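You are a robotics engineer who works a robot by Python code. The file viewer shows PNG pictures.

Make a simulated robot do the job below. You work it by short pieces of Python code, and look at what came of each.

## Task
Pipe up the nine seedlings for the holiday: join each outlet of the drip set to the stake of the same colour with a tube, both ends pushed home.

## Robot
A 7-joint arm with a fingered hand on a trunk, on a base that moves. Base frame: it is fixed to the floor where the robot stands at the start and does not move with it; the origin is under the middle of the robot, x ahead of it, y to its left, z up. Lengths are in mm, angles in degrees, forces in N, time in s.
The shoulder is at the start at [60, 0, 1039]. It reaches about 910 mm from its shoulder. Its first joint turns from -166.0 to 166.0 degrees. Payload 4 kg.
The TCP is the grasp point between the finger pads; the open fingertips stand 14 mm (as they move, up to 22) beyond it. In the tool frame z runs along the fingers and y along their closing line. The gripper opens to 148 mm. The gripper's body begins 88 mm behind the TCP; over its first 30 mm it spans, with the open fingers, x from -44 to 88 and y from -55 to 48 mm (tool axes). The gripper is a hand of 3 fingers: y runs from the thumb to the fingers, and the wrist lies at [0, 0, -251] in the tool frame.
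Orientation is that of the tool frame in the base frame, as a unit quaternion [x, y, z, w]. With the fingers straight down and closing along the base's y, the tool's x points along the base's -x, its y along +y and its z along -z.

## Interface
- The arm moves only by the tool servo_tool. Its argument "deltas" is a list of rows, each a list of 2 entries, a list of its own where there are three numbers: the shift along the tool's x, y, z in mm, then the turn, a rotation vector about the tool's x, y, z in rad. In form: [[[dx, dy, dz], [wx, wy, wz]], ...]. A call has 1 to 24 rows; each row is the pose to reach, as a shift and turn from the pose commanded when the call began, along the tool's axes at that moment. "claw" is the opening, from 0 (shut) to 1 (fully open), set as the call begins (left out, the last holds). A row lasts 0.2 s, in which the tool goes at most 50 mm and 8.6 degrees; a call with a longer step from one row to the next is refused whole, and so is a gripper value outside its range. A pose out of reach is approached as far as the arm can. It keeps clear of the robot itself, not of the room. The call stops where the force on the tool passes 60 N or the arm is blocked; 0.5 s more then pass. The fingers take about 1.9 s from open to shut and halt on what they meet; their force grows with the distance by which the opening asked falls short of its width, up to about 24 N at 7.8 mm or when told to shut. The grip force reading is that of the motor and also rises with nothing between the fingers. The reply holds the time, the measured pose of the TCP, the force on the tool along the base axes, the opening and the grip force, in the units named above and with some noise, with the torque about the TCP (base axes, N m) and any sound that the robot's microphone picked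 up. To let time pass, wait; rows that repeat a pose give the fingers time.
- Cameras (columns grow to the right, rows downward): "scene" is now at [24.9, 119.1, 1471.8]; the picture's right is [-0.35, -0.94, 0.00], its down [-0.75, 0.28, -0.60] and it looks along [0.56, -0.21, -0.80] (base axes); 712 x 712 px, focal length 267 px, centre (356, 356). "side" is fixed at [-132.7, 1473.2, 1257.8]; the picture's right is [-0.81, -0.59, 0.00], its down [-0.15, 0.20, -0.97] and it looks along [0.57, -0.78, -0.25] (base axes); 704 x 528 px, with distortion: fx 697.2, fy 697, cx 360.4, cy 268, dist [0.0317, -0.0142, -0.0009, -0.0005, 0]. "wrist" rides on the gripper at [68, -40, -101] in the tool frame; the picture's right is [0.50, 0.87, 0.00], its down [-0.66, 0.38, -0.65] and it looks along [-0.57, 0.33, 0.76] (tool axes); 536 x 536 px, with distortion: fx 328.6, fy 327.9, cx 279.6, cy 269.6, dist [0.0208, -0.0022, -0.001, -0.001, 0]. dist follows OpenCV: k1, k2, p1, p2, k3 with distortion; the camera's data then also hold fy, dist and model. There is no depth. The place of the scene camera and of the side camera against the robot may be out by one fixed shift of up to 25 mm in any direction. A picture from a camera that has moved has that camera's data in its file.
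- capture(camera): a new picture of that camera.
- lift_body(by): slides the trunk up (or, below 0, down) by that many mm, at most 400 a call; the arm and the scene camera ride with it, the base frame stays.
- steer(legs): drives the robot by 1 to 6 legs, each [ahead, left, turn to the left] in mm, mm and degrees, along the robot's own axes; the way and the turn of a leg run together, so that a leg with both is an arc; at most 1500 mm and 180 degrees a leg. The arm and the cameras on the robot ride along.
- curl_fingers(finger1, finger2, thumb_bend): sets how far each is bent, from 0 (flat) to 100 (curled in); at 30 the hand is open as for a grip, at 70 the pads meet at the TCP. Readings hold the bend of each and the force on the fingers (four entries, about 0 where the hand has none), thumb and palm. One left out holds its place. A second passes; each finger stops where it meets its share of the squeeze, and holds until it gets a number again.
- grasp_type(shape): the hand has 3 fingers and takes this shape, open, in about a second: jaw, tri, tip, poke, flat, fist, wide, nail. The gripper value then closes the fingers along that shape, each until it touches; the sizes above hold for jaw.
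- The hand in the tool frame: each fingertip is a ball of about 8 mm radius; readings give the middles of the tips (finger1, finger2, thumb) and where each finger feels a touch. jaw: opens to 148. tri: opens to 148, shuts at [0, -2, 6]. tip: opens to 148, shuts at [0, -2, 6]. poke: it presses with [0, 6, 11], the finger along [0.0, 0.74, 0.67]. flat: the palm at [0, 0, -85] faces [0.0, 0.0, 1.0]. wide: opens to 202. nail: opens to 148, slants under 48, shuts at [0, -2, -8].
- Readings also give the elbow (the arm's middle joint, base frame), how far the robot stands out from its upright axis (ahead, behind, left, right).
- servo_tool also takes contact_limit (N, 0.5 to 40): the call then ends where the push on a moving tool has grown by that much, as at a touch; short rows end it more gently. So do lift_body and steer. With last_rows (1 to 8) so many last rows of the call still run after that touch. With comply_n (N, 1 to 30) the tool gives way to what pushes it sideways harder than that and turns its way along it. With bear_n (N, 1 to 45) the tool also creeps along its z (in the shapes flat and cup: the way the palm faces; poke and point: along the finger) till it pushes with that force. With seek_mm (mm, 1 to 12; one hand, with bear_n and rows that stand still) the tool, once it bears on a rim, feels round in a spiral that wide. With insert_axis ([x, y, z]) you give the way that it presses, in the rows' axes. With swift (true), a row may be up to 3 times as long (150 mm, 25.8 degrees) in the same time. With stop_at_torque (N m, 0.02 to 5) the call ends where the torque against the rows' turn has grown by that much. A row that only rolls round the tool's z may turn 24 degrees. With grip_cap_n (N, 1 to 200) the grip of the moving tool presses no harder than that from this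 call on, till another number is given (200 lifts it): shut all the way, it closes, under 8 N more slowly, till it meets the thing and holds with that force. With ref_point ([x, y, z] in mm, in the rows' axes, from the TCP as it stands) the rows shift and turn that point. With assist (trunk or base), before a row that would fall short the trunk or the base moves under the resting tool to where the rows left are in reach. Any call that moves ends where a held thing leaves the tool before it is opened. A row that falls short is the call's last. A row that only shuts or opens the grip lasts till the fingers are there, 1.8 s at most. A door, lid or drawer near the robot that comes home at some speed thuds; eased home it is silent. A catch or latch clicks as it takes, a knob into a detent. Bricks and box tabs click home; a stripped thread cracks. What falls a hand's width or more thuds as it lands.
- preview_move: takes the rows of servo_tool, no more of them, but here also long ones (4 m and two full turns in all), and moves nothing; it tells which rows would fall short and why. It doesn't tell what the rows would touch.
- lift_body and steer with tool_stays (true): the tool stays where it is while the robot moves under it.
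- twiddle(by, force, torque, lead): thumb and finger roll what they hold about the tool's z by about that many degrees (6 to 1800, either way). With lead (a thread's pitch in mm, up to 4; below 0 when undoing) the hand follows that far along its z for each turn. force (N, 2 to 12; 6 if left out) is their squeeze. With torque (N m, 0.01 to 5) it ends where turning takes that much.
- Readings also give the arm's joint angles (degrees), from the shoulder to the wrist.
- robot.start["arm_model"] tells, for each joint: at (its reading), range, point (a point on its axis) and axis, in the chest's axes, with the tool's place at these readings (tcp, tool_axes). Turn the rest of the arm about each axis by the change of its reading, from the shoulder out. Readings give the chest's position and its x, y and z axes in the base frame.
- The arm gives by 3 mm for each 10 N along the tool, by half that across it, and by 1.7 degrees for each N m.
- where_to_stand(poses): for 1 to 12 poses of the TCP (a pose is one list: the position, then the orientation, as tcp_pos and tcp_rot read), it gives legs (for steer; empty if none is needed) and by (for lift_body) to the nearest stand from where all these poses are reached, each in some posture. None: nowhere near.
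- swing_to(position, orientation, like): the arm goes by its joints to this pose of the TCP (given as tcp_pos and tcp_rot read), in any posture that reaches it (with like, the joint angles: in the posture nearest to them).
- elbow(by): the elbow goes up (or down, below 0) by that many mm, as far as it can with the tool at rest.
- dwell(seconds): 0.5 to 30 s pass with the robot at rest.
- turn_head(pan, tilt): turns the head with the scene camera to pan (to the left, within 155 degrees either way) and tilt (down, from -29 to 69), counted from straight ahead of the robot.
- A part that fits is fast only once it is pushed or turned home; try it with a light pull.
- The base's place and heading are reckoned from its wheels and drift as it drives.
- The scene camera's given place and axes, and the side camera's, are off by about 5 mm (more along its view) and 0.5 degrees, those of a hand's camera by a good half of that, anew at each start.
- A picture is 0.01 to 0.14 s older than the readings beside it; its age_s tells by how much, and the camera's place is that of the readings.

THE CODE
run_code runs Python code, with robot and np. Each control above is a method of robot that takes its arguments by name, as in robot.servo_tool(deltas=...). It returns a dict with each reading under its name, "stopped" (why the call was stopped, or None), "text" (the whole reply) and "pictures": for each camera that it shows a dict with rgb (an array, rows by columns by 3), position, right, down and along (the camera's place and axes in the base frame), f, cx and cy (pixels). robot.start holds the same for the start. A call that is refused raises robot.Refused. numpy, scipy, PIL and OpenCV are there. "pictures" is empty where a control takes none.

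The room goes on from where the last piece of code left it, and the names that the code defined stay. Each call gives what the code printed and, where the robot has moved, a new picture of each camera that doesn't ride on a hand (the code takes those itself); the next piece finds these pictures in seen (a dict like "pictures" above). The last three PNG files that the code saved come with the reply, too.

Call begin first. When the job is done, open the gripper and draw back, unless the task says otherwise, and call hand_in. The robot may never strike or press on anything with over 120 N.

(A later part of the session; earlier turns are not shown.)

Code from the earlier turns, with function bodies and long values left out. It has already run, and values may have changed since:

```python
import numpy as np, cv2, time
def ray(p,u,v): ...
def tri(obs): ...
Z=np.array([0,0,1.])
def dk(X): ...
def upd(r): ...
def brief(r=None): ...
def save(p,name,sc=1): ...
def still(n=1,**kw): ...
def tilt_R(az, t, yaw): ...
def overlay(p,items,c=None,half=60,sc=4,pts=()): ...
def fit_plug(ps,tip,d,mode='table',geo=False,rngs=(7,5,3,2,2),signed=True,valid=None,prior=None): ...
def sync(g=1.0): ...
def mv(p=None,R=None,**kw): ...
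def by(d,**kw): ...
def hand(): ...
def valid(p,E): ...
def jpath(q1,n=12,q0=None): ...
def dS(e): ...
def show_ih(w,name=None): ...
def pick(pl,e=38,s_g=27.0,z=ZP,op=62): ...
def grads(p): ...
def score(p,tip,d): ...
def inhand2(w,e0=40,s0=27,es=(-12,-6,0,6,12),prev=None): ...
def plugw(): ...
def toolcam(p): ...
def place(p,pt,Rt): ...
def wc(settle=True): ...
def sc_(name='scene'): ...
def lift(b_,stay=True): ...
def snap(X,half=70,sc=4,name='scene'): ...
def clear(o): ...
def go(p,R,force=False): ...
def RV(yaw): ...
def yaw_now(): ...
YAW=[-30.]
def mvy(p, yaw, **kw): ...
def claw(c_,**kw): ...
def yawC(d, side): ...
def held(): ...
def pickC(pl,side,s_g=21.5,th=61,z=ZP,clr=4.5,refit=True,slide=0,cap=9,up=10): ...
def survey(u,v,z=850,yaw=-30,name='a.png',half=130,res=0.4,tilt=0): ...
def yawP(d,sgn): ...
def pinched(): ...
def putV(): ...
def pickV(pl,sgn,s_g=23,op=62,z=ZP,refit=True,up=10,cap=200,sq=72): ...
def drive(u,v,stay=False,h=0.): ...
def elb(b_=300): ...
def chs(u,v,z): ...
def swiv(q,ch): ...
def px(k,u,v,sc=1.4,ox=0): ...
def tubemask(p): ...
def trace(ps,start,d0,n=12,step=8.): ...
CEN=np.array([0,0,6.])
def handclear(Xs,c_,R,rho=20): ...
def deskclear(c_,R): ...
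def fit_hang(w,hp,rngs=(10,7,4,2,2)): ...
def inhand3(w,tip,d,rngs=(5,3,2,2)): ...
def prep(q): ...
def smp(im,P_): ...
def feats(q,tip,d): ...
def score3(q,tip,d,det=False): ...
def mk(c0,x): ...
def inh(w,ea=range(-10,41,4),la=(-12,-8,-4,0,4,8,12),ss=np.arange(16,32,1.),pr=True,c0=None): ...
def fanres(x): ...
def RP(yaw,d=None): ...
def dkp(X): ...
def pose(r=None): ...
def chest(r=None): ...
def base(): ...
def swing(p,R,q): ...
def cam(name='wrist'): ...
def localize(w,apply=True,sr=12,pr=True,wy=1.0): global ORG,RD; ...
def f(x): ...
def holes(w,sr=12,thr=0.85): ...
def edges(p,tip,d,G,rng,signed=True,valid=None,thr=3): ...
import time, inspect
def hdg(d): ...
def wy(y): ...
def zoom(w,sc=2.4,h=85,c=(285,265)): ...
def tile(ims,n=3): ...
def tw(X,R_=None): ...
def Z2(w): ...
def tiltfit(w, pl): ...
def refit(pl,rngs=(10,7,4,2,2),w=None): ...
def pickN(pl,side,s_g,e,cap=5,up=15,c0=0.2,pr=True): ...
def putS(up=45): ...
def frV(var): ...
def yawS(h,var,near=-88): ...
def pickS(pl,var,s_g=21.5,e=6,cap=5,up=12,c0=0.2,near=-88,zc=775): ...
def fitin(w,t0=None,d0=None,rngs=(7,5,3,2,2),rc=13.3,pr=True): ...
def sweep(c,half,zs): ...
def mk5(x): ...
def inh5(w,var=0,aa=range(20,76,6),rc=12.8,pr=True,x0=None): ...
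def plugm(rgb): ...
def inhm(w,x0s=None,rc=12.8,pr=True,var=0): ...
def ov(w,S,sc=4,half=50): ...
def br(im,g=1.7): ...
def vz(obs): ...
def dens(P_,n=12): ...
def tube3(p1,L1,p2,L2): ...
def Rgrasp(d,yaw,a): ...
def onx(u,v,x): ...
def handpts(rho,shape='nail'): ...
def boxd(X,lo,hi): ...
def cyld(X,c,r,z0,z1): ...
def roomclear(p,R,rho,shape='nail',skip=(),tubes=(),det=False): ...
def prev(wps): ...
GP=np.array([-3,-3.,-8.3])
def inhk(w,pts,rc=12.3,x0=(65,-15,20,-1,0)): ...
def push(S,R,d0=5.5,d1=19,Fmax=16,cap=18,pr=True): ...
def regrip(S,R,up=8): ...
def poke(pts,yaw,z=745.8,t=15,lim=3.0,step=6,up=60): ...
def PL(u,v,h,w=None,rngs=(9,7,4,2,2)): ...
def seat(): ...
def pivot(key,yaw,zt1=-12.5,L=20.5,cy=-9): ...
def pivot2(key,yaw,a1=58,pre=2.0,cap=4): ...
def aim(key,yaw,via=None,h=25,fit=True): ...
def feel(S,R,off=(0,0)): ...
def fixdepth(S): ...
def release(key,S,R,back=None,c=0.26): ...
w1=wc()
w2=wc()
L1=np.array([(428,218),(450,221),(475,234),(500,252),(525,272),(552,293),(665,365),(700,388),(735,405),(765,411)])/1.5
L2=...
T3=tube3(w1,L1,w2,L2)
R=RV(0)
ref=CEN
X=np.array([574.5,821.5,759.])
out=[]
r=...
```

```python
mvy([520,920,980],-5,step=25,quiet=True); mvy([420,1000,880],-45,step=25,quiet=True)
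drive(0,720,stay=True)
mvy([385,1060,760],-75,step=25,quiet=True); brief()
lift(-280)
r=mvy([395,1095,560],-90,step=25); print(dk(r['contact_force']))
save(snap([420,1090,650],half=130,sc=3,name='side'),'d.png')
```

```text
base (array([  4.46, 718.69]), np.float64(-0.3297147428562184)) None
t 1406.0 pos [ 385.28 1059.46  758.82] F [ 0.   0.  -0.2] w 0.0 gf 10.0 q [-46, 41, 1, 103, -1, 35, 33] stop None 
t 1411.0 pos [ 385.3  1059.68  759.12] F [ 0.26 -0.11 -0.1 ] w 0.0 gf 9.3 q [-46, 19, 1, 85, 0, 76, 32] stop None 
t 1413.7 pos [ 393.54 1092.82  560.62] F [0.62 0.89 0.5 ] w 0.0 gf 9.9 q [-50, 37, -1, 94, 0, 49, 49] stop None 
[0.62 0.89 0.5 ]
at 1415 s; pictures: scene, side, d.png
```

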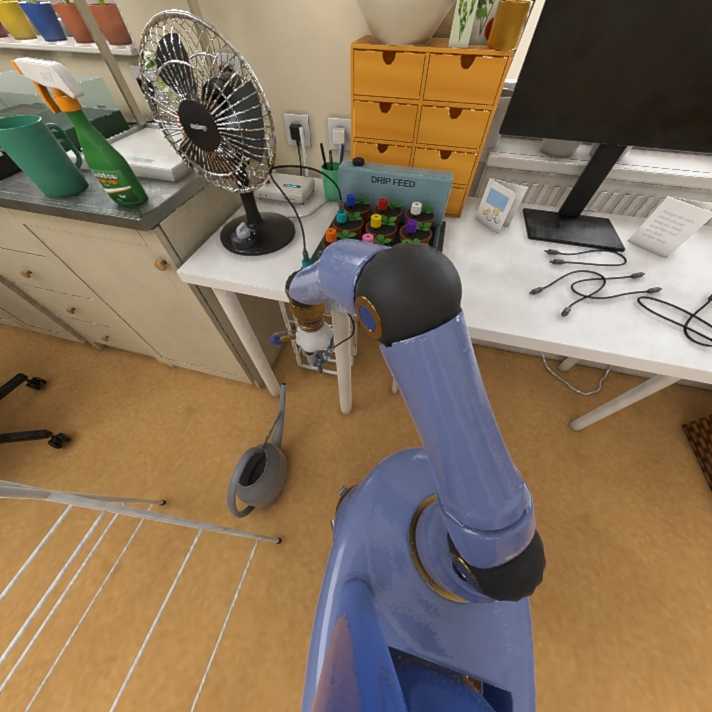

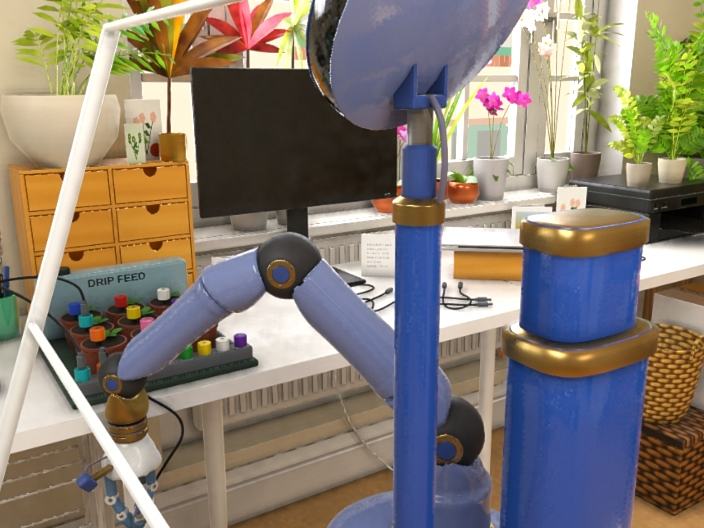

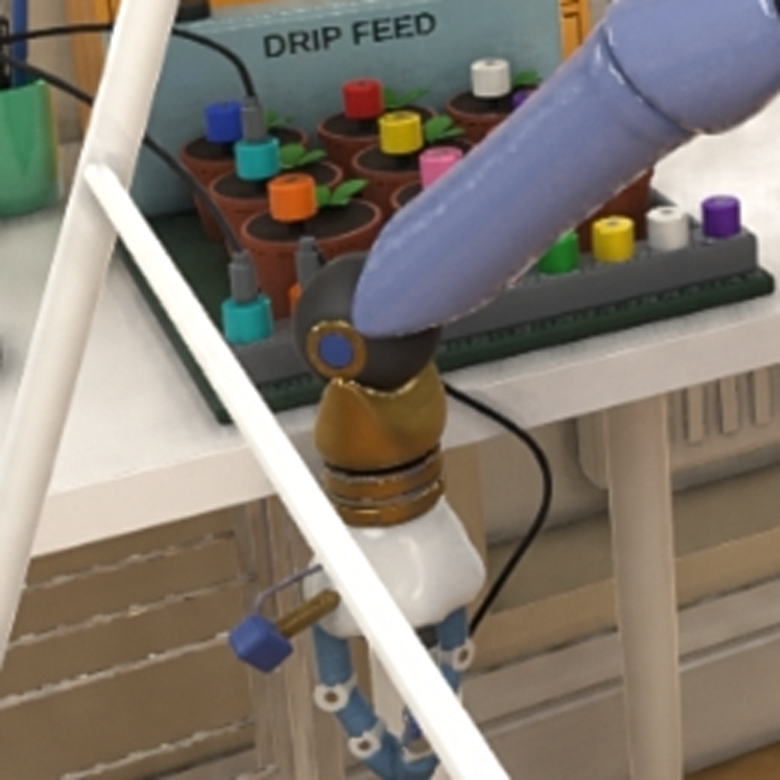

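```python
claw(0.5,grip_cap_n=200); by([-60,0,20],step=12,quiet=True)
R=Rgrasp(-Z,0,50); YAW[0]=0
mvy([320,1060,600],-30,quiet=True)
r=mv(np.array([330,1050,590.]),R); upd(robot.grasp_type(shape='nail')); claw(0.3); upd(robot.dwell(seconds=2))
w1=wc(); sd=cam('side'); save(w1,'w.png')
```

```text
t 1425.0 pos [ 330.05 1049.44  589.12] F [1.06 0.31 0.5 ] w 73.8 gf 0.0 q [-75, 22, -2, 129, -71, 39, 44] stop None
at 1432 s; pictures: scene, side, w.png
```

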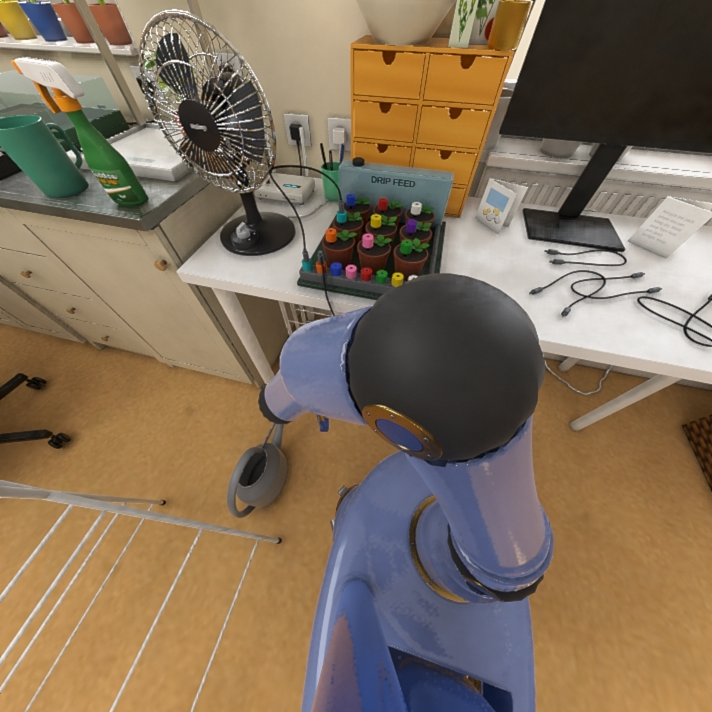

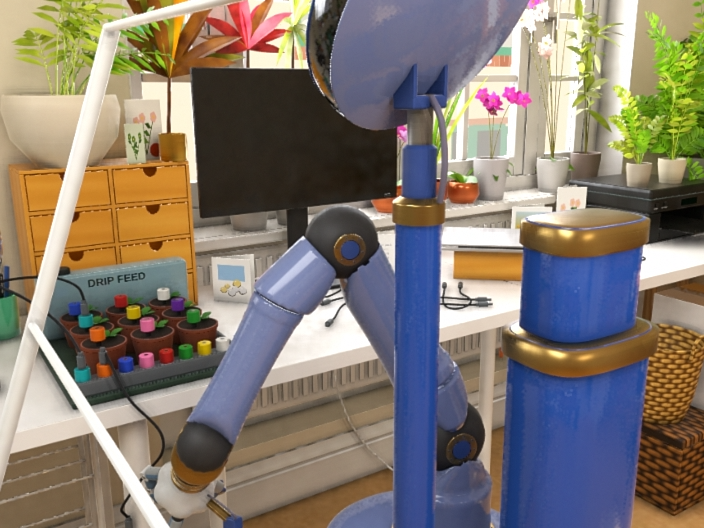

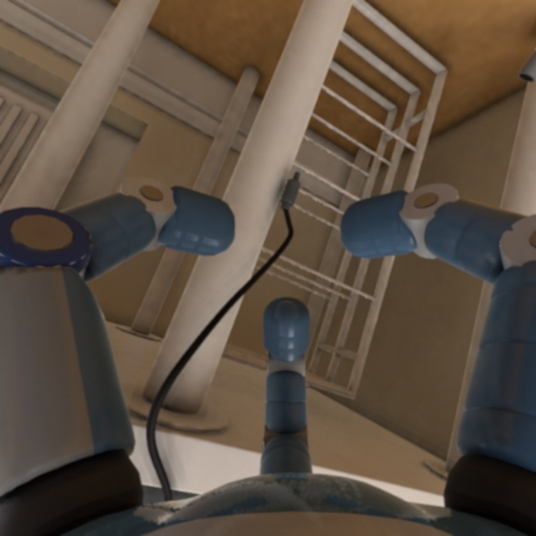

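```python
R=Rgrasp(-Z,-35,50)
r=mv(np.array([380,1130,570.]),R); w2=wc(); save(br(np.hstack([w1['rgb'],w2['rgb']]),1.4),'w.png',1.5)
```

```text
t 1433.2 pos [ 377.13 1133.33  570.62] F [0.5  0.09 0.6 ] w 46.5 gf 0.1 q [-70, 47, 0, 84, -42, 68, 38] stop None
at 1434 s; pictures: scene, side, w.png
```

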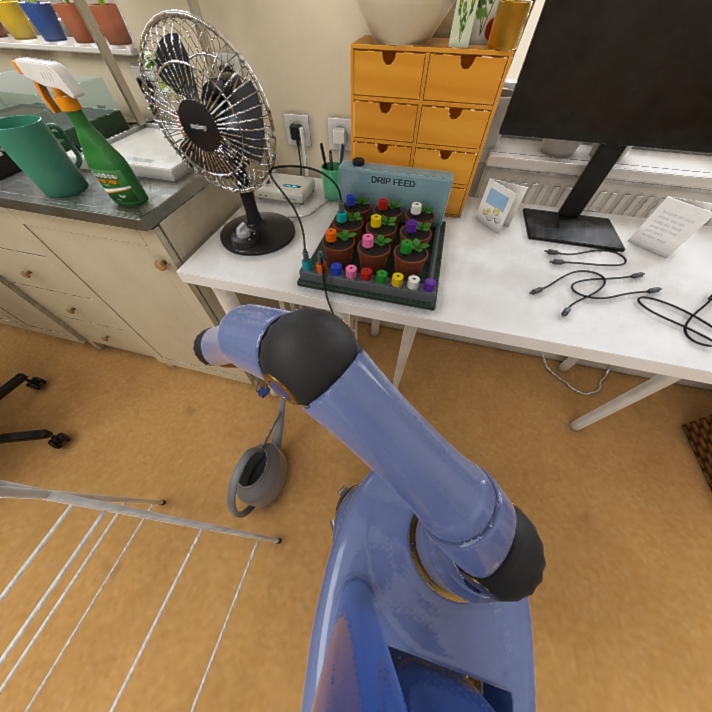

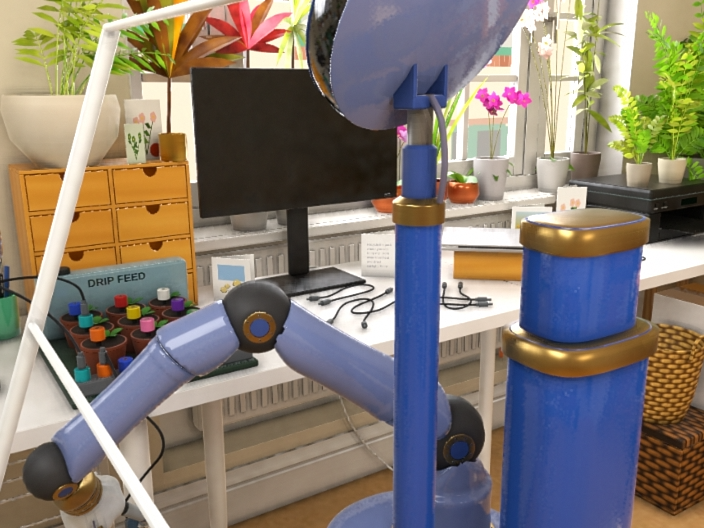

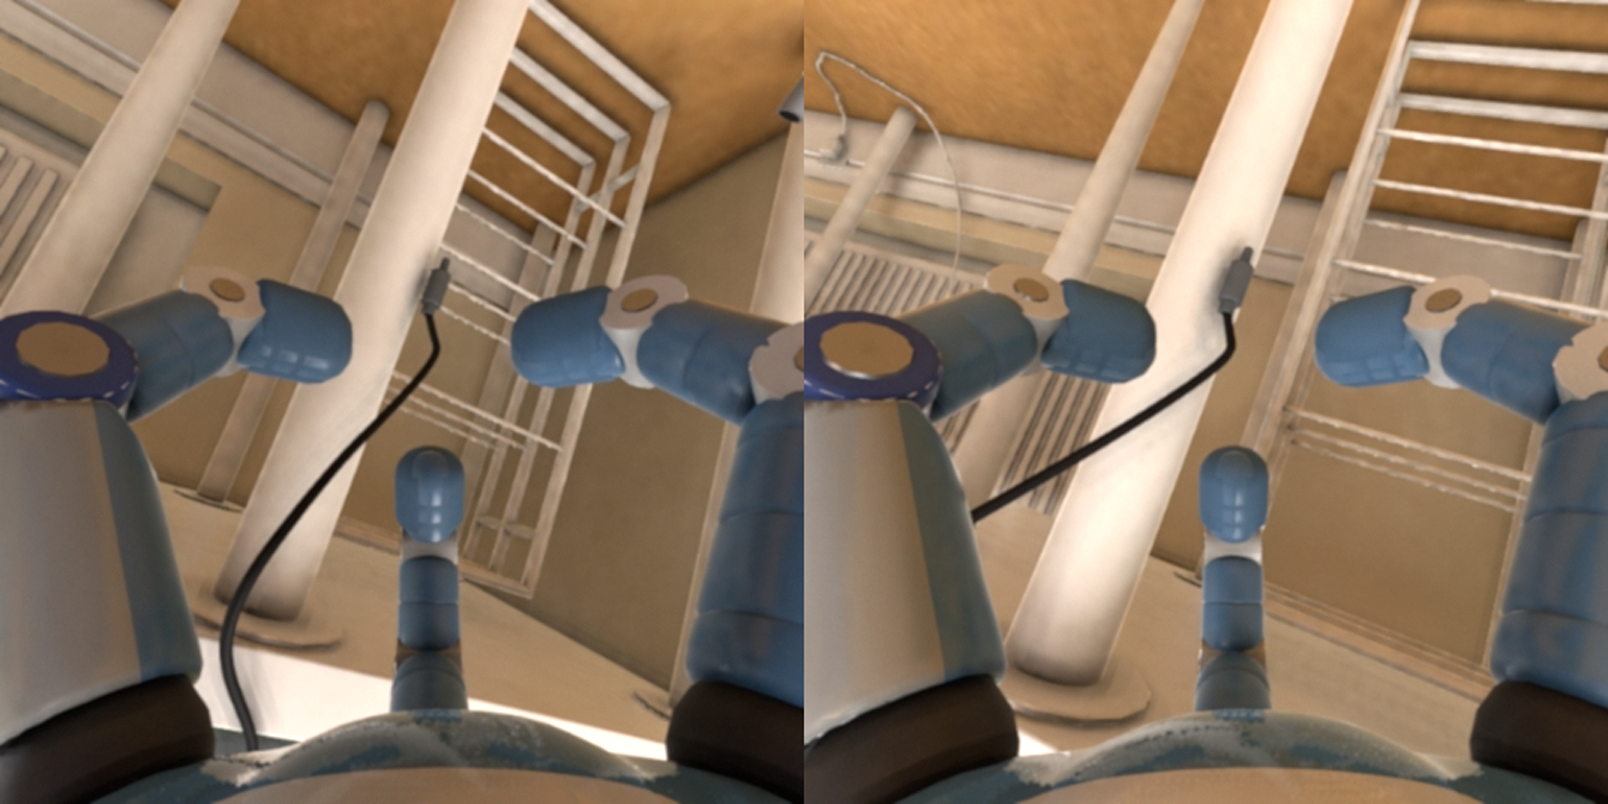

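```python
A=tri([(w1,446/1.5,258/1.5),(w2,445/1.5,247/1.5)]); B=tri([(w1,430/1.5,313/1.5),(w2,423/1.5,313/1.5)]); print(A,B)
d=(A[0]-B[0]); d/=np.linalg.norm(d)
hp=fit_plug([w1,w2],A[0],d,mode='free',valid=valid,signed=False,rngs=(4,3,2,2)); print(hp)
L1=np.array([(430,318),(436,345),(428,372),(400,402),(360,445),(310,500),(265,555),(235,610),(227,660),(240,710)])/1.5
L2=np.array([(423,315),(428,340),(420,362),(385,388),(330,422),(270,460),(215,494),(170,520)])/1.5
T3=tube3(w2,L2,w1,L1); print(T3)
# leg: tangent rays
def tang(p,u,v):
    o,d=ray(p,u/1.5,v/1.5); n=np.array([-d[1],d[0]]); n/=np.linalg.norm(n); return n,n@o[:2]
rows=[tang(w1,352,255),tang(w1,437,265),tang(w2,370,240),tang(w2,456,255)]
sg=[1,-1,1,-1]; sol=np.linalg.lstsq(np.array([np.r_[n,s_] for (n,c),s_ in zip(rows,sg)]),np.array([c for n,c in rows]),rcond=None); print('leg',sol[0],sol[1])
```

```text
(array([ 483.14, 1087.38,  469.05]), [0.4, 0.4]) (array([ 481.52, 1089.23,  507.98]), [0.3, 0.3])
(array([ 483.12, 1087.33,  469.73]), array([ 0.02, -0.  , -1.  ]), array([10.8 , 32.3 , 38.6 ,  2.75,  6.4 ,  4.2 ]), (0.2, [55, 69]))
[[ 480.42 1090.07  510.4     1.  ]
 [ 479.15 1097.39  522.69    0.4 ]
 [ 476.06 1098.31  535.21    0.4 ]
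 [ 463.   1091.05  555.35    0.6 ]
 [ 450.63 1077.99  579.48    0.  ]
 [ 437.97 1065.96  602.1     1.2 ]
 [ 427.92 1056.19  620.53    1.  ]
 [ 420.29 1048.95  633.87    0.  ]]
leg [ 504.29 1062.28  -25.32] [2.33]
at 1434 s; pictures: none, as the robot has not moved
```

```python
src=inspect.getsource(roomclear).replace("cyld(X,(514,1070),24,0,706)","cyld(X,(504.3,1062.3),25,0,706)"); exec(src); RCS=src
tb=dens(T3[:,:3],4); g=hp[0]-27*hp[1]
res=[]
for sh,gp in (('nail',GP),('jaw',GP+[0,0,14])):
  for a in (25,32,40,50,60):
    for y in range(-70,10,5):
        R=Rgrasp(-Z,y,a); m=roomclear(g-R@gp,R,19.5,sh,tubes=[tb],det=True); res.append((round(m['leg'],1),round(m['tube0'],1),round(m['slab']),sh,a,y))
for sh in ('nail','jaw'): print(sorted([r for r in res if r[3]==sh],reverse=True)[:8])
```

```text
[(np.float64(-0.6), np.float64(3.6), 133, 'nail', 25, -35), (np.float64(-0.7), np.float64(4.3), 118, 'nail', 32, -30), (np.float64(-1.1), np.float64(3.3), 133, 'nail', 25, -30), (np.float64(-1.4), np.float64(2.0), 65, 'nail', 50, -25), (np.float64(-1.5), np.float64(5.6), 93, 'nail', 40, -30), (np.float64(-1.7), np.float64(4.6), 112, 'nail', 32, -35), (np.float64(-1.8), np.float64(5.3), 98, 'nail', 40, -25), (np.float64(-1.8), np.float64(3.8), 126, 'nail', 25, -40)]
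[(np.float64(-0.6), np.float64(0.9), 129, 'jaw', 25, -35), (np.float64(-0.7), np.float64(1.2), 119, 'jaw', 32, -30), (np.float64(-1.1), np.float64(-0.0), 130, 'jaw', 25, -30), (np.float64(-1.4), np.float64(6.2), 67, 'jaw', 50, -25), (np.float64(-1.5), np.float64(3.3), 95, 'jaw', 40, -30), (np.float64(-1.7), np.float64(2.2), 115, 'jaw', 32, -35), (np.float64(-1.8), np.float64(2.3), 101, 'jaw', 40, -25), (np.float64(-1.8), np.float64(1.8), 128, 'jaw', 25, -40)]
at 1434 s; pictures: none, as the robot has not moved
```

```python
R=Rgrasp(-Z,-30,35); YAW[0]=-30; away=np.r_[hp[0][:2]-[504.3,1062.3],0]; away/=np.linalg.norm(away)
g=hp[0]-28*hp[1]+1.0*away
r=mv(g-80*R[:,2],R,ref=GP,step=25); claw(0.2); w3=wc()
r=mv(g-35*R[:,2],R,ref=GP,step=12,quiet=True); w4=wc()
hp2=fit_plug([w1,w2,w3,w4,w4],hp[0],hp[1],mode='free',valid=valid,signed=False,rngs=(6,4,2,2)); print(hp2)
g=hp2[0]-28*hp2[1]+1.0*away
out=[overlay(w4,[hp2[:2]],half=60,sc=3)]
mv(g-14*R[:,2],R,ref=GP,step=8,quiet=True,claw=0.165,hold=2)
r=mv(g,R,ref=GP,step=2,contact_limit=2.0); hand(); print('left',g-tw(GP)); out.append(zoom(cam('wrist'),1.8,100,(285,245)))
save(br(tile(out),1.4),'p.png')
```

```text
t 1434.7 pos [ 431.8  1121.89  535.52] F [ 0.56  0.22 -1.  ] w 46.5 gf 0.2 q [-74, 57, -8, 83, -54, 66, 44] stop None 
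(array([ 483.33, 1087.16,  470.11]), array([ 0.03, -0.01, -1.  ]), array([10.8 , 32.3 , 38.6 ,  2.75,  6.4 ,  4.2 ]), (0.24, [55, 69, 105, 117, 117]))
t 1442.2 pos [ 487.91 1086.64  490.42] F [-1.24  0.16 -0.9 ] w 23.8 gf 0.1 q [-70, 62, -10, 83, -58, 58, 46] stop None 
  tips [[17.1, 10.3, -8.6], [-17.3, 10.6, -7.8], [-0.8, -19.9, -7.8]] ff [0.0, 0.0, 0.0, 0.1, 0.0, 0.1] gf 0.1 touch None F [-1.24  0.16 -0.9 ]
left [-0.18  1.56  0.46]
at 1442 s; pictures: scene, side, p.png
```

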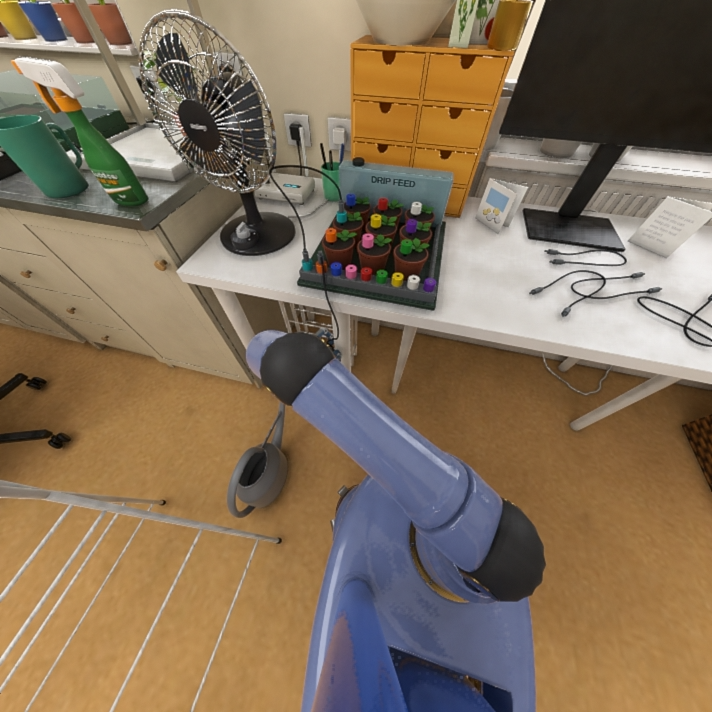

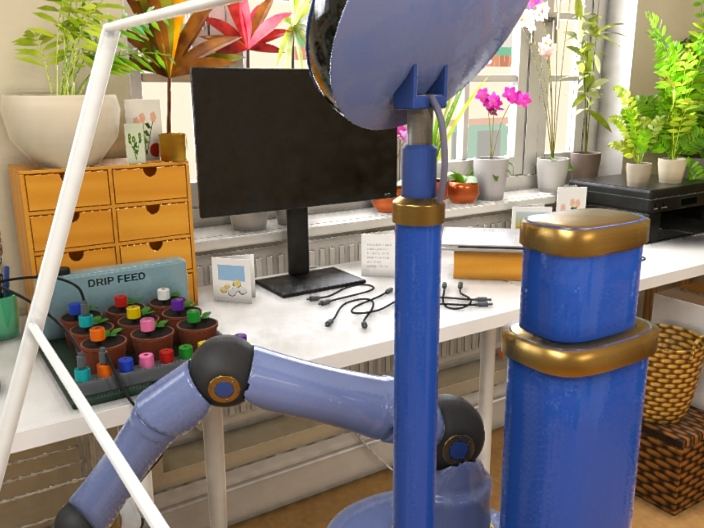

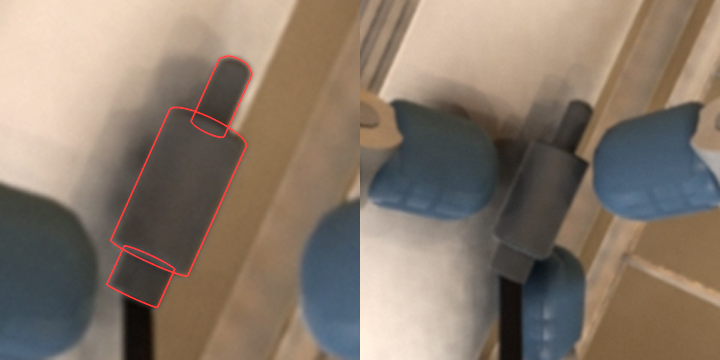

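```python
by([0,0,2],quiet=True)
still(8,claw=0,grip_cap_n=5); hand(); out=[zoom(cam('wrist'),1.8,100,(285,245))]
still(4,claw=0,grip_cap_n=10); sync()
by(-70*R[:,2]*[1,1,0]+[0,0,15],step=12,quiet=True); hand(); w=wc(); out.append(zoom(w,1.8,100,(285,245)))
save(br(tile(out),1.4),'p.png')
```

```text
tips [[11.2, 6.9, -9.2], [-11.3, 5.7, -9.2], [-0.4, -13.7, -9.1]] ff [2.1, 0.7, 0.0, 0.0, 2.2, 0.0] gf 3.6 touch [[5.8, 2.2, -6.8], [-5.0, 1.7, -10.6], [1.2, -7.9, -6.4]] F [-0.09  0.5   0.4 ]
  tips [[11.5, 4.7, -9.2], [-8.5, 4.9, -8.6], [-0.4, -13.7, -9.1]] ff [7.7, 4.6, 0.0, 0.1, 8.8, 0.0] gf 9.6 touch [[6.2, 2.3, -6.5], [-4.7, 2.5, -9.7], [0.8, -8.8, -6.9]] F [-0.65 -0.25 -0.9 ]
at 1448 s; pictures: scene, side, p.png
```

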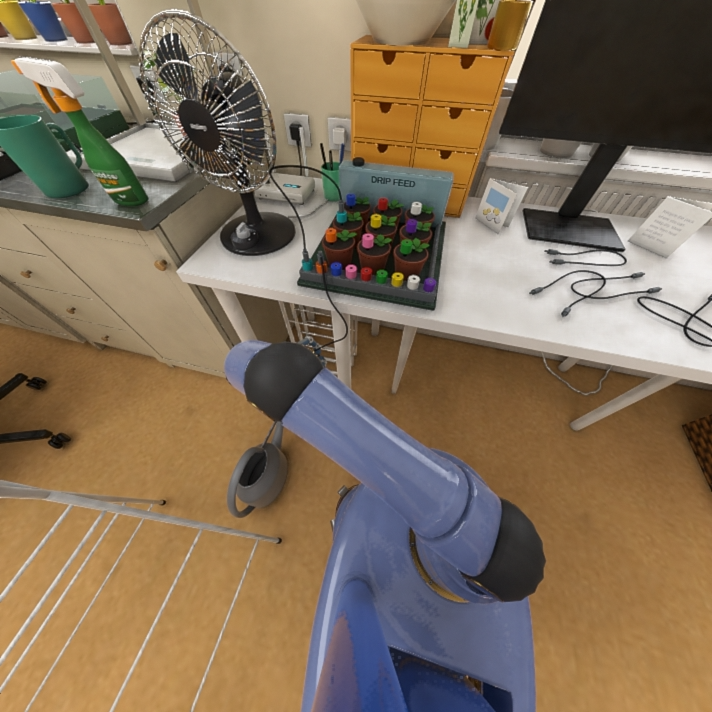

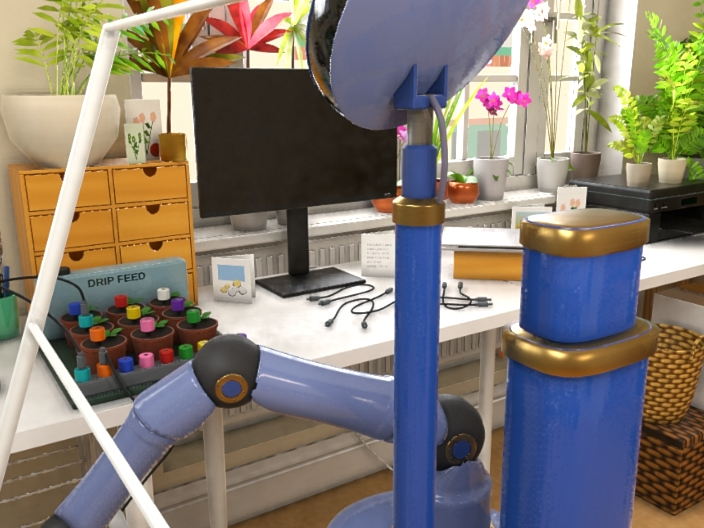

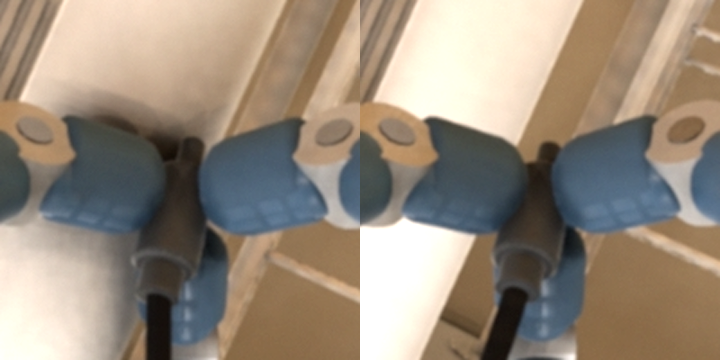

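```python
R1=tilt_R(150,20,-45)
mv(np.array([370,1130,540.]),R1,step=25,quiet=True)
lift(280,stay=False)
mv(np.array([400,1150,900.]),RV(-70),step=25,quiet=True); YAW[0]=-70
drive(110,770,stay=True)
r=mvy([450,1150,930],-130,step=25,quiet=True); r=mvy([540,1110,900],-180,step=25); hand()
w=wc(); localize(w); save(tile([br(zoom(w,4,68,(285,265)),1.3)]),'p.png'); save(w,'w.png')
```

```text
t 1453.5 pos [ 371.32 1131.71  819.72] F [ 0.45 -0.04 -0.3 ] w 9.4 gf 10.1 q [-59, 42, 6, 92, -31, 52, 39] stop None 
base (array([108.48, 770.13]), np.float64(-0.3297147428562184)) None
t 1463.2 pos [ 540.26 1108.74  899.22] F [ 0.5  -0.45  0.1 ] w 9.1 gf 9.4 q [-51, 31, -11, 91, 7, 58, 128] stop None 
  tips [[9.8, 6.5, -9.0], [-9.6, 4.9, -8.4], [-0.4, -12.3, -9.3]] ff [8.9, 7.2, 0.1, 0.0, 7.7, 0.0] gf 9.4 touch [[6.0, 2.5, -6.8], [-5.3, 1.7, -10.1], [1.1, -8.0, -9.8]] F [ 0.5  -0.45  0.1 ]
loc n 1 shift [ 1.6  -0.04 -0.   -0.  ] res 0.0
at 1464 s; pictures: scene, side, p.png, w.png
```

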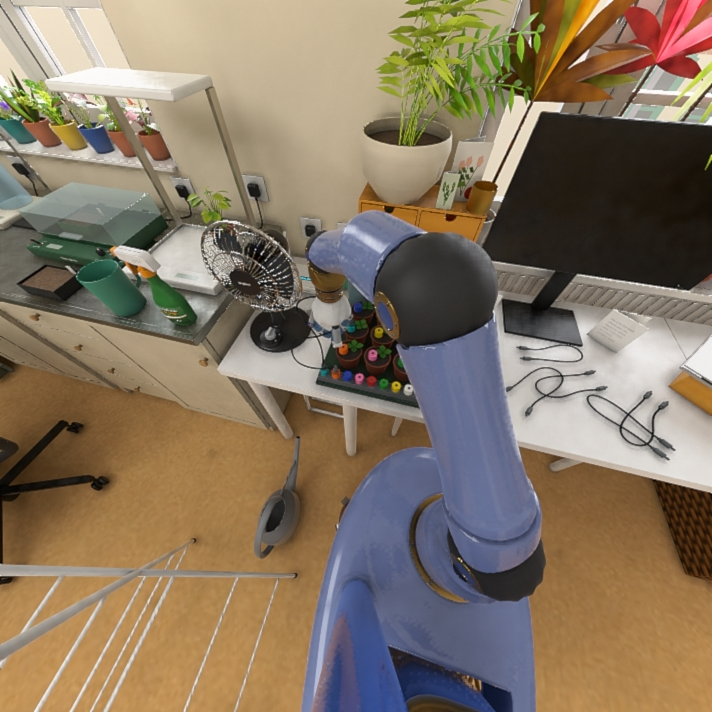

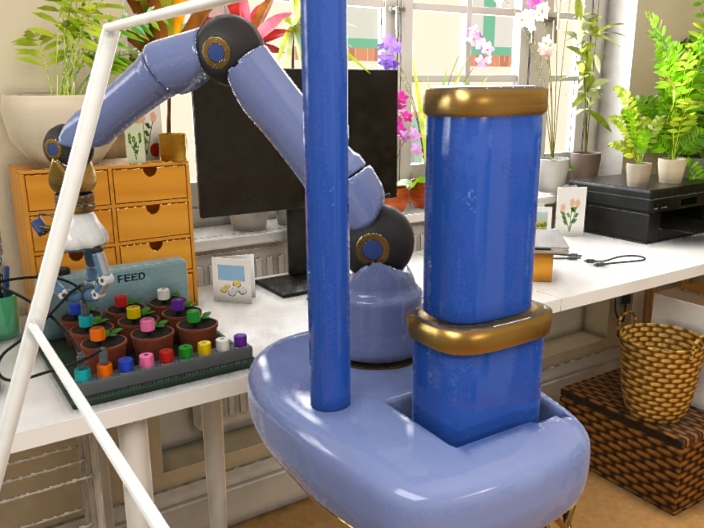

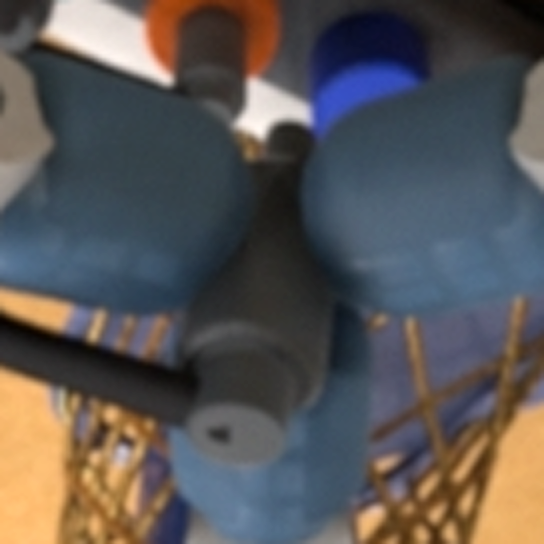

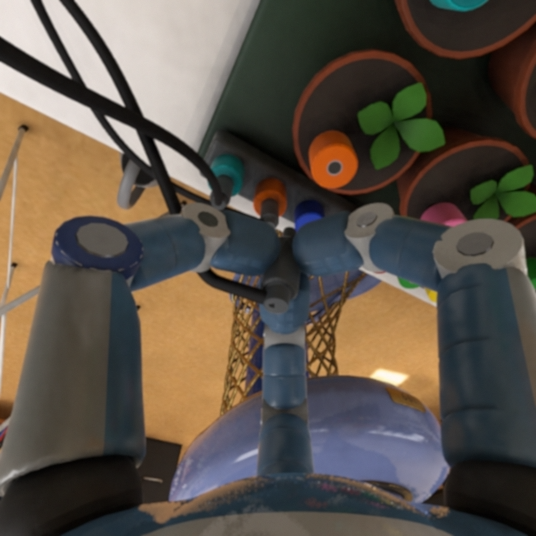

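```python
def K(x,y,sc=4,x0=217,y0=197): return ((x+0.5)/sc-0.5+x0,(y+0.5)/sc-0.5+y0)
im0=inhk(w,[(0.3,K(288,134)),(38.6,K(236,432))],rc=11.8,x0=(75,20,21,0,2))
S,R,im1=aim('s_orange',-180)
e,im2=feel(S,R)
save(tile([br(im0,1.3),im1,im2]),'p.png')
```

```text
inhand tip [ 3.13 -0.65 11.58] d [0.15 0.06 0.99] x [80.54 20.84 20.25 -1.72  0.64] res [ 0.4  0.   0.4  0.1  1.  -0.1 -1.4] s [18.9 21.3 21.8]
clear (np.float64(29.7), 'plugs_teal', 8)
loc n 3 shift [-0.21  0.28  0.89 -0.32] res 0.54
loc n 2 shift [ 0.37  1.09 -0.29  0.01] res 0.2
  tips [[9.8, 6.5, -9.0], [-9.2, 4.4, -8.6], [-0.4, -12.3, -9.3]] ff [9.0, 7.1, 0.0, 0.0, 7.9, 0.0] gf 10.1 touch [[6.0, 1.8, -7.0], [-4.9, 2.7, -10.6], [0.0, -8.3, -8.7]] F [-0.61 -0.35  0.2 ]
t 1471.0 pos [ 556.05 1089.73  846.92] F [-2.14 -1.38 -0.8 ] w 9.0 gf 9.9 q [-41, 40, -7, 87, 15, 60, 117] stop stopped in row 12: the force on the tool changed by as much as was asked; the commanded pose now lies on the row's line, as far along as the tool got 
tip [-0.32 -0.73 -3.65] F [-2.14 -1.38 -0.8 ]
at 1471 s; pictures: scene, side, p.png
```

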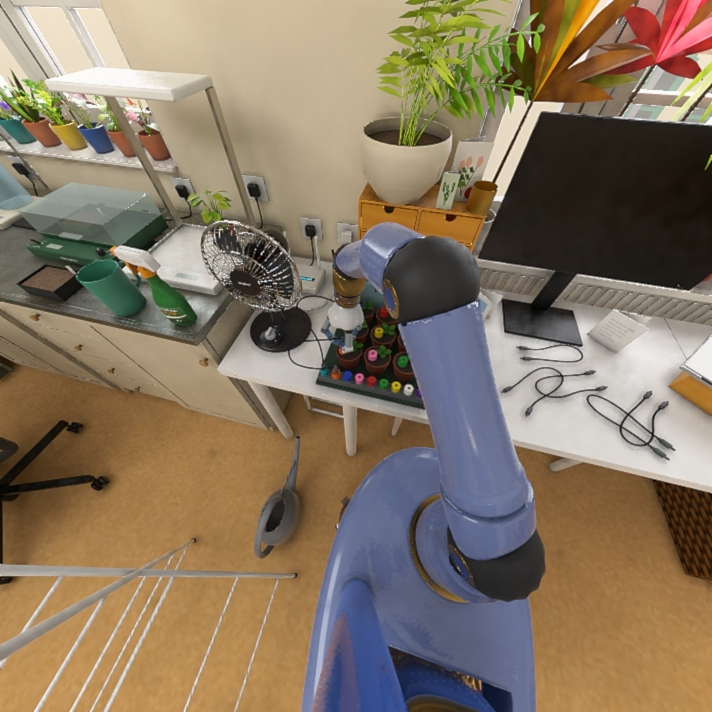

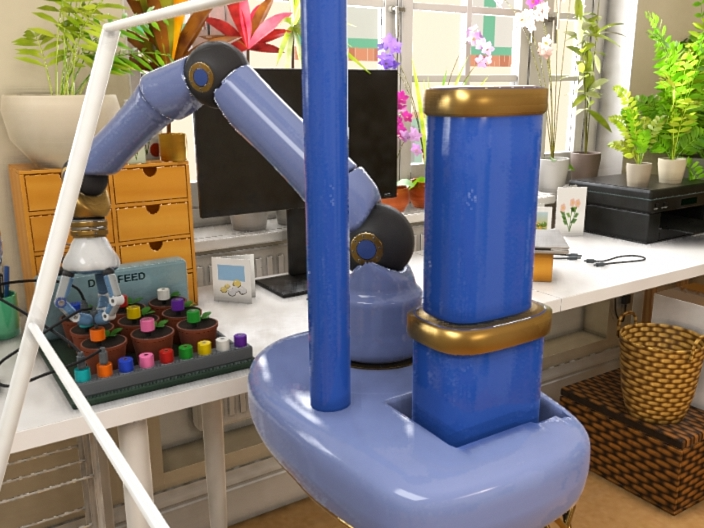

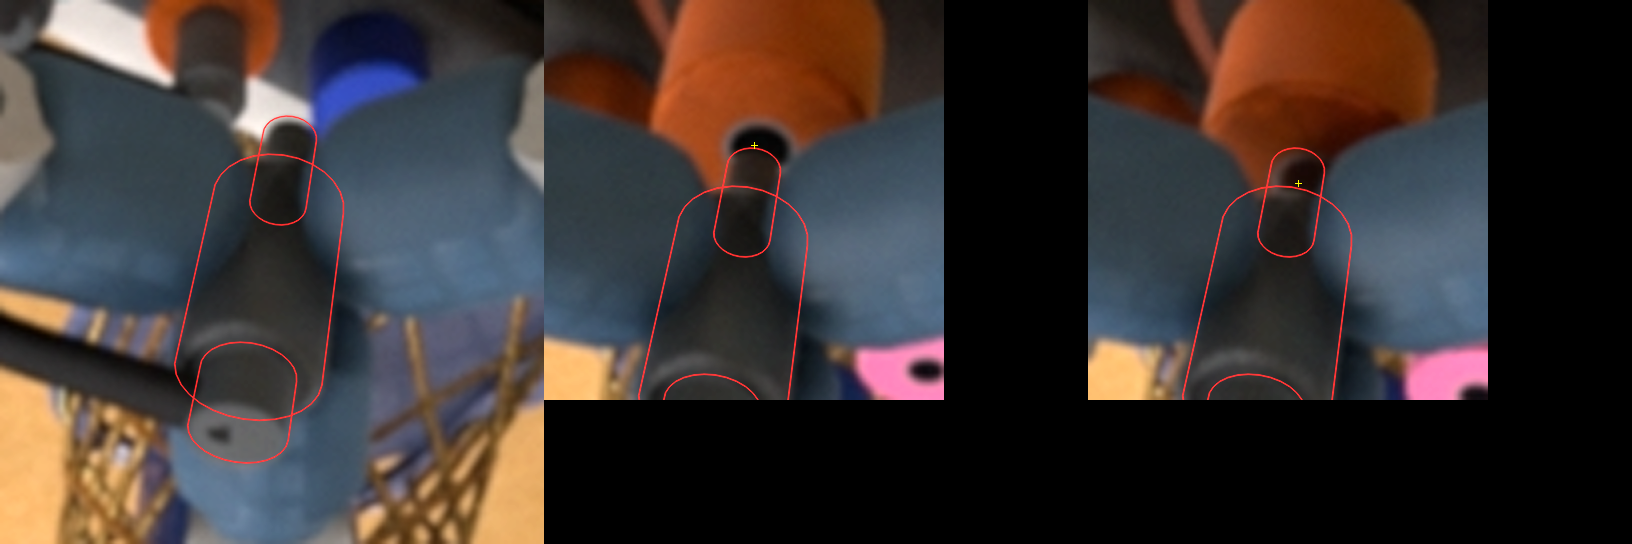

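```python
ok=push(S,R,d0=5.5,d1=19,Fmax=14); out=[]
if not ok:
    out=regrip(S,R,7); ok=push(S,R,d0=11,d1=23,Fmax=17)
out.append(ov(wc(),S)); save(br(tile(out),1.3),'p.png')
```

```text
NO SNAP [(np.float64(5.5), -4.7, 2.4), (np.float64(7.0), -5.7, 4.0), (np.float64(8.5), -7.5, 4.1), (np.float64(10.0), -8.5, 6.3), (np.float64(11.5), -8.4, 9.4), (np.float64(13.0), -9.8, 10.4), (np.float64(14.5), -11.4, 12.1), (np.float64(16.0), -11.3, 13.1), (np.float64(17.5), -12.5, 12.4), (np.float64(19.0), -12.7, 14.7)] F [-4.73  0.28 14.7 ]
  tips [[9.1, 6.4, -9.4], [-10.0, 4.9, -10.0], [-0.4, -12.3, -9.3]] ff [24.1, 17.5, 0.1, 0.0, 19.9, 0.1] gf 17.9 touch [[7.3, 3.2, -7.7], [-5.5, 2.8, -6.1], [1.1, -7.6, -4.8]] F [-4.73  0.28 14.7 ]
  tips [[11.6, 6.7, -8.2], [-9.7, 6.3, -8.3], [0.2, -11.6, -8.5]] ff [8.3, 8.1, 0.0, 0.1, 6.7, 0.0] gf 12.0 touch [[6.4, 3.3, -2.4], [-6.0, 3.2, -8.9], [0.5, -6.8, -9.0]] F [ 0.27 -2.58  0.8 ]
['heard: snap']
snap [(np.float64(11.0), -11.1, -0.2), (np.float64(12.5), -10.8, 0.1), (np.float64(14.0), -11.0, 2.8), (np.float64(15.5), -12.9, 7.2), (np.float64(17.0), -13.0, 6.6), (np.float64(18.5), -13.6, 8.9), (np.float64(20.0), -14.3, 10.8)] F [ 1.54 -0.9  10.8 ]
  tips [[10.5, 5.9, -8.7], [-9.7, 5.1, -9.1], [-1.2, -12.0, -10.0]] ff [18.5, 17.5, 0.0, 0.1, 16.9, 0.0] gf 17.5 touch [[6.7, 2.8, -3.3], [-4.9, 3.1, -7.1], [0.4, -5.9, -8.0]] F [ 1.54 -0.9  10.8 ]
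at 1489 s; pictures: scene, side, p.png
```

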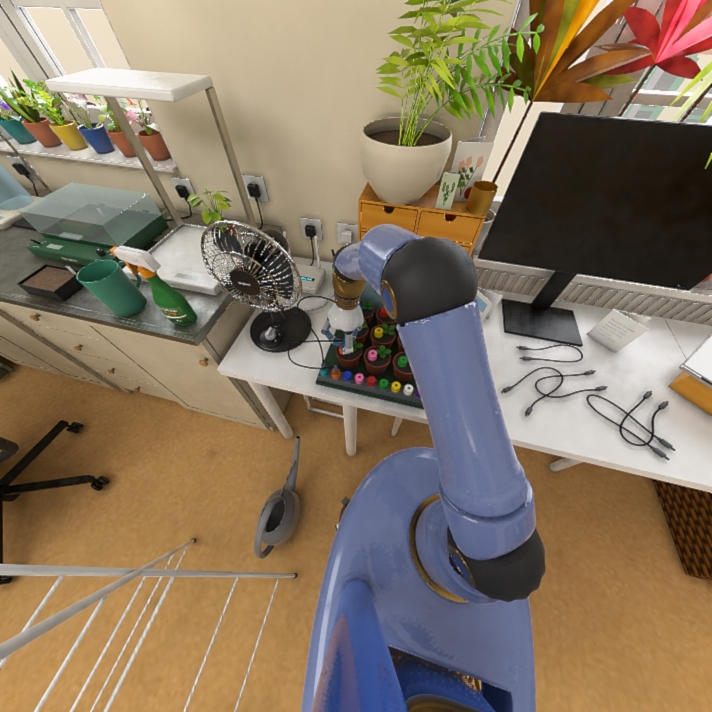

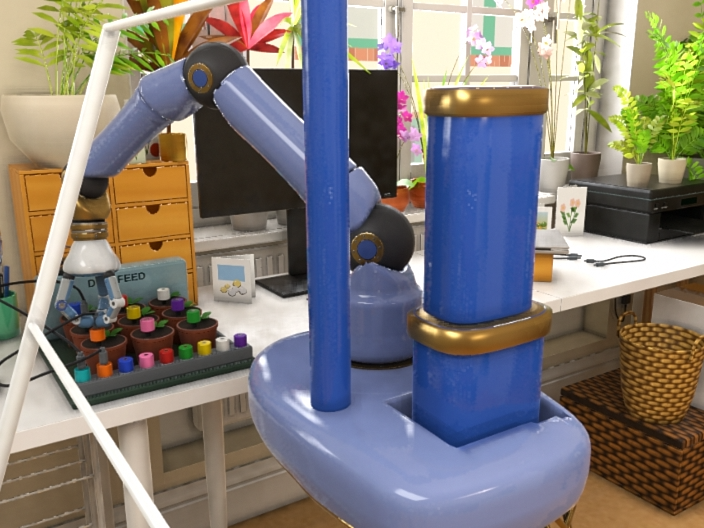

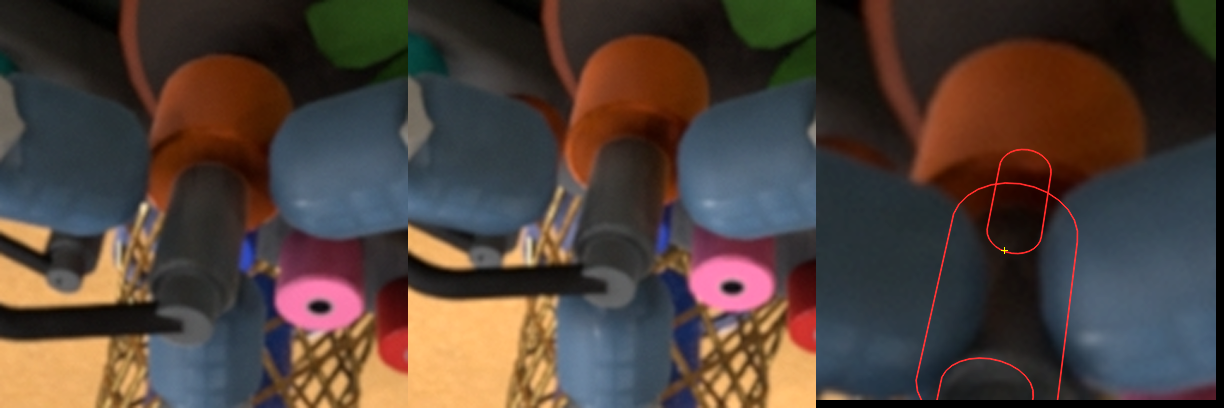

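```python
release('s_orange',S,R,back=-50)
mvy([560,1000,1000],-90,quiet=True,claw=0.8); mvy([520,1020,1000],-30,quiet=True)
w=wc(); localize(w); save(w,'w.png',1.3)
drive(100,620); survey(660,470,z=930,half=210,res=0.5)
```

```text
F [-0.35  0.08  0.  ]
loc n 14 shift [-0.28 -1.62 -2.04  0.37] res 0.25
base (array([105.06, 625.53]), np.float64(-0.4858531540209796)) None
at 1510 s; pictures: scene, side, w.png, a.png
```

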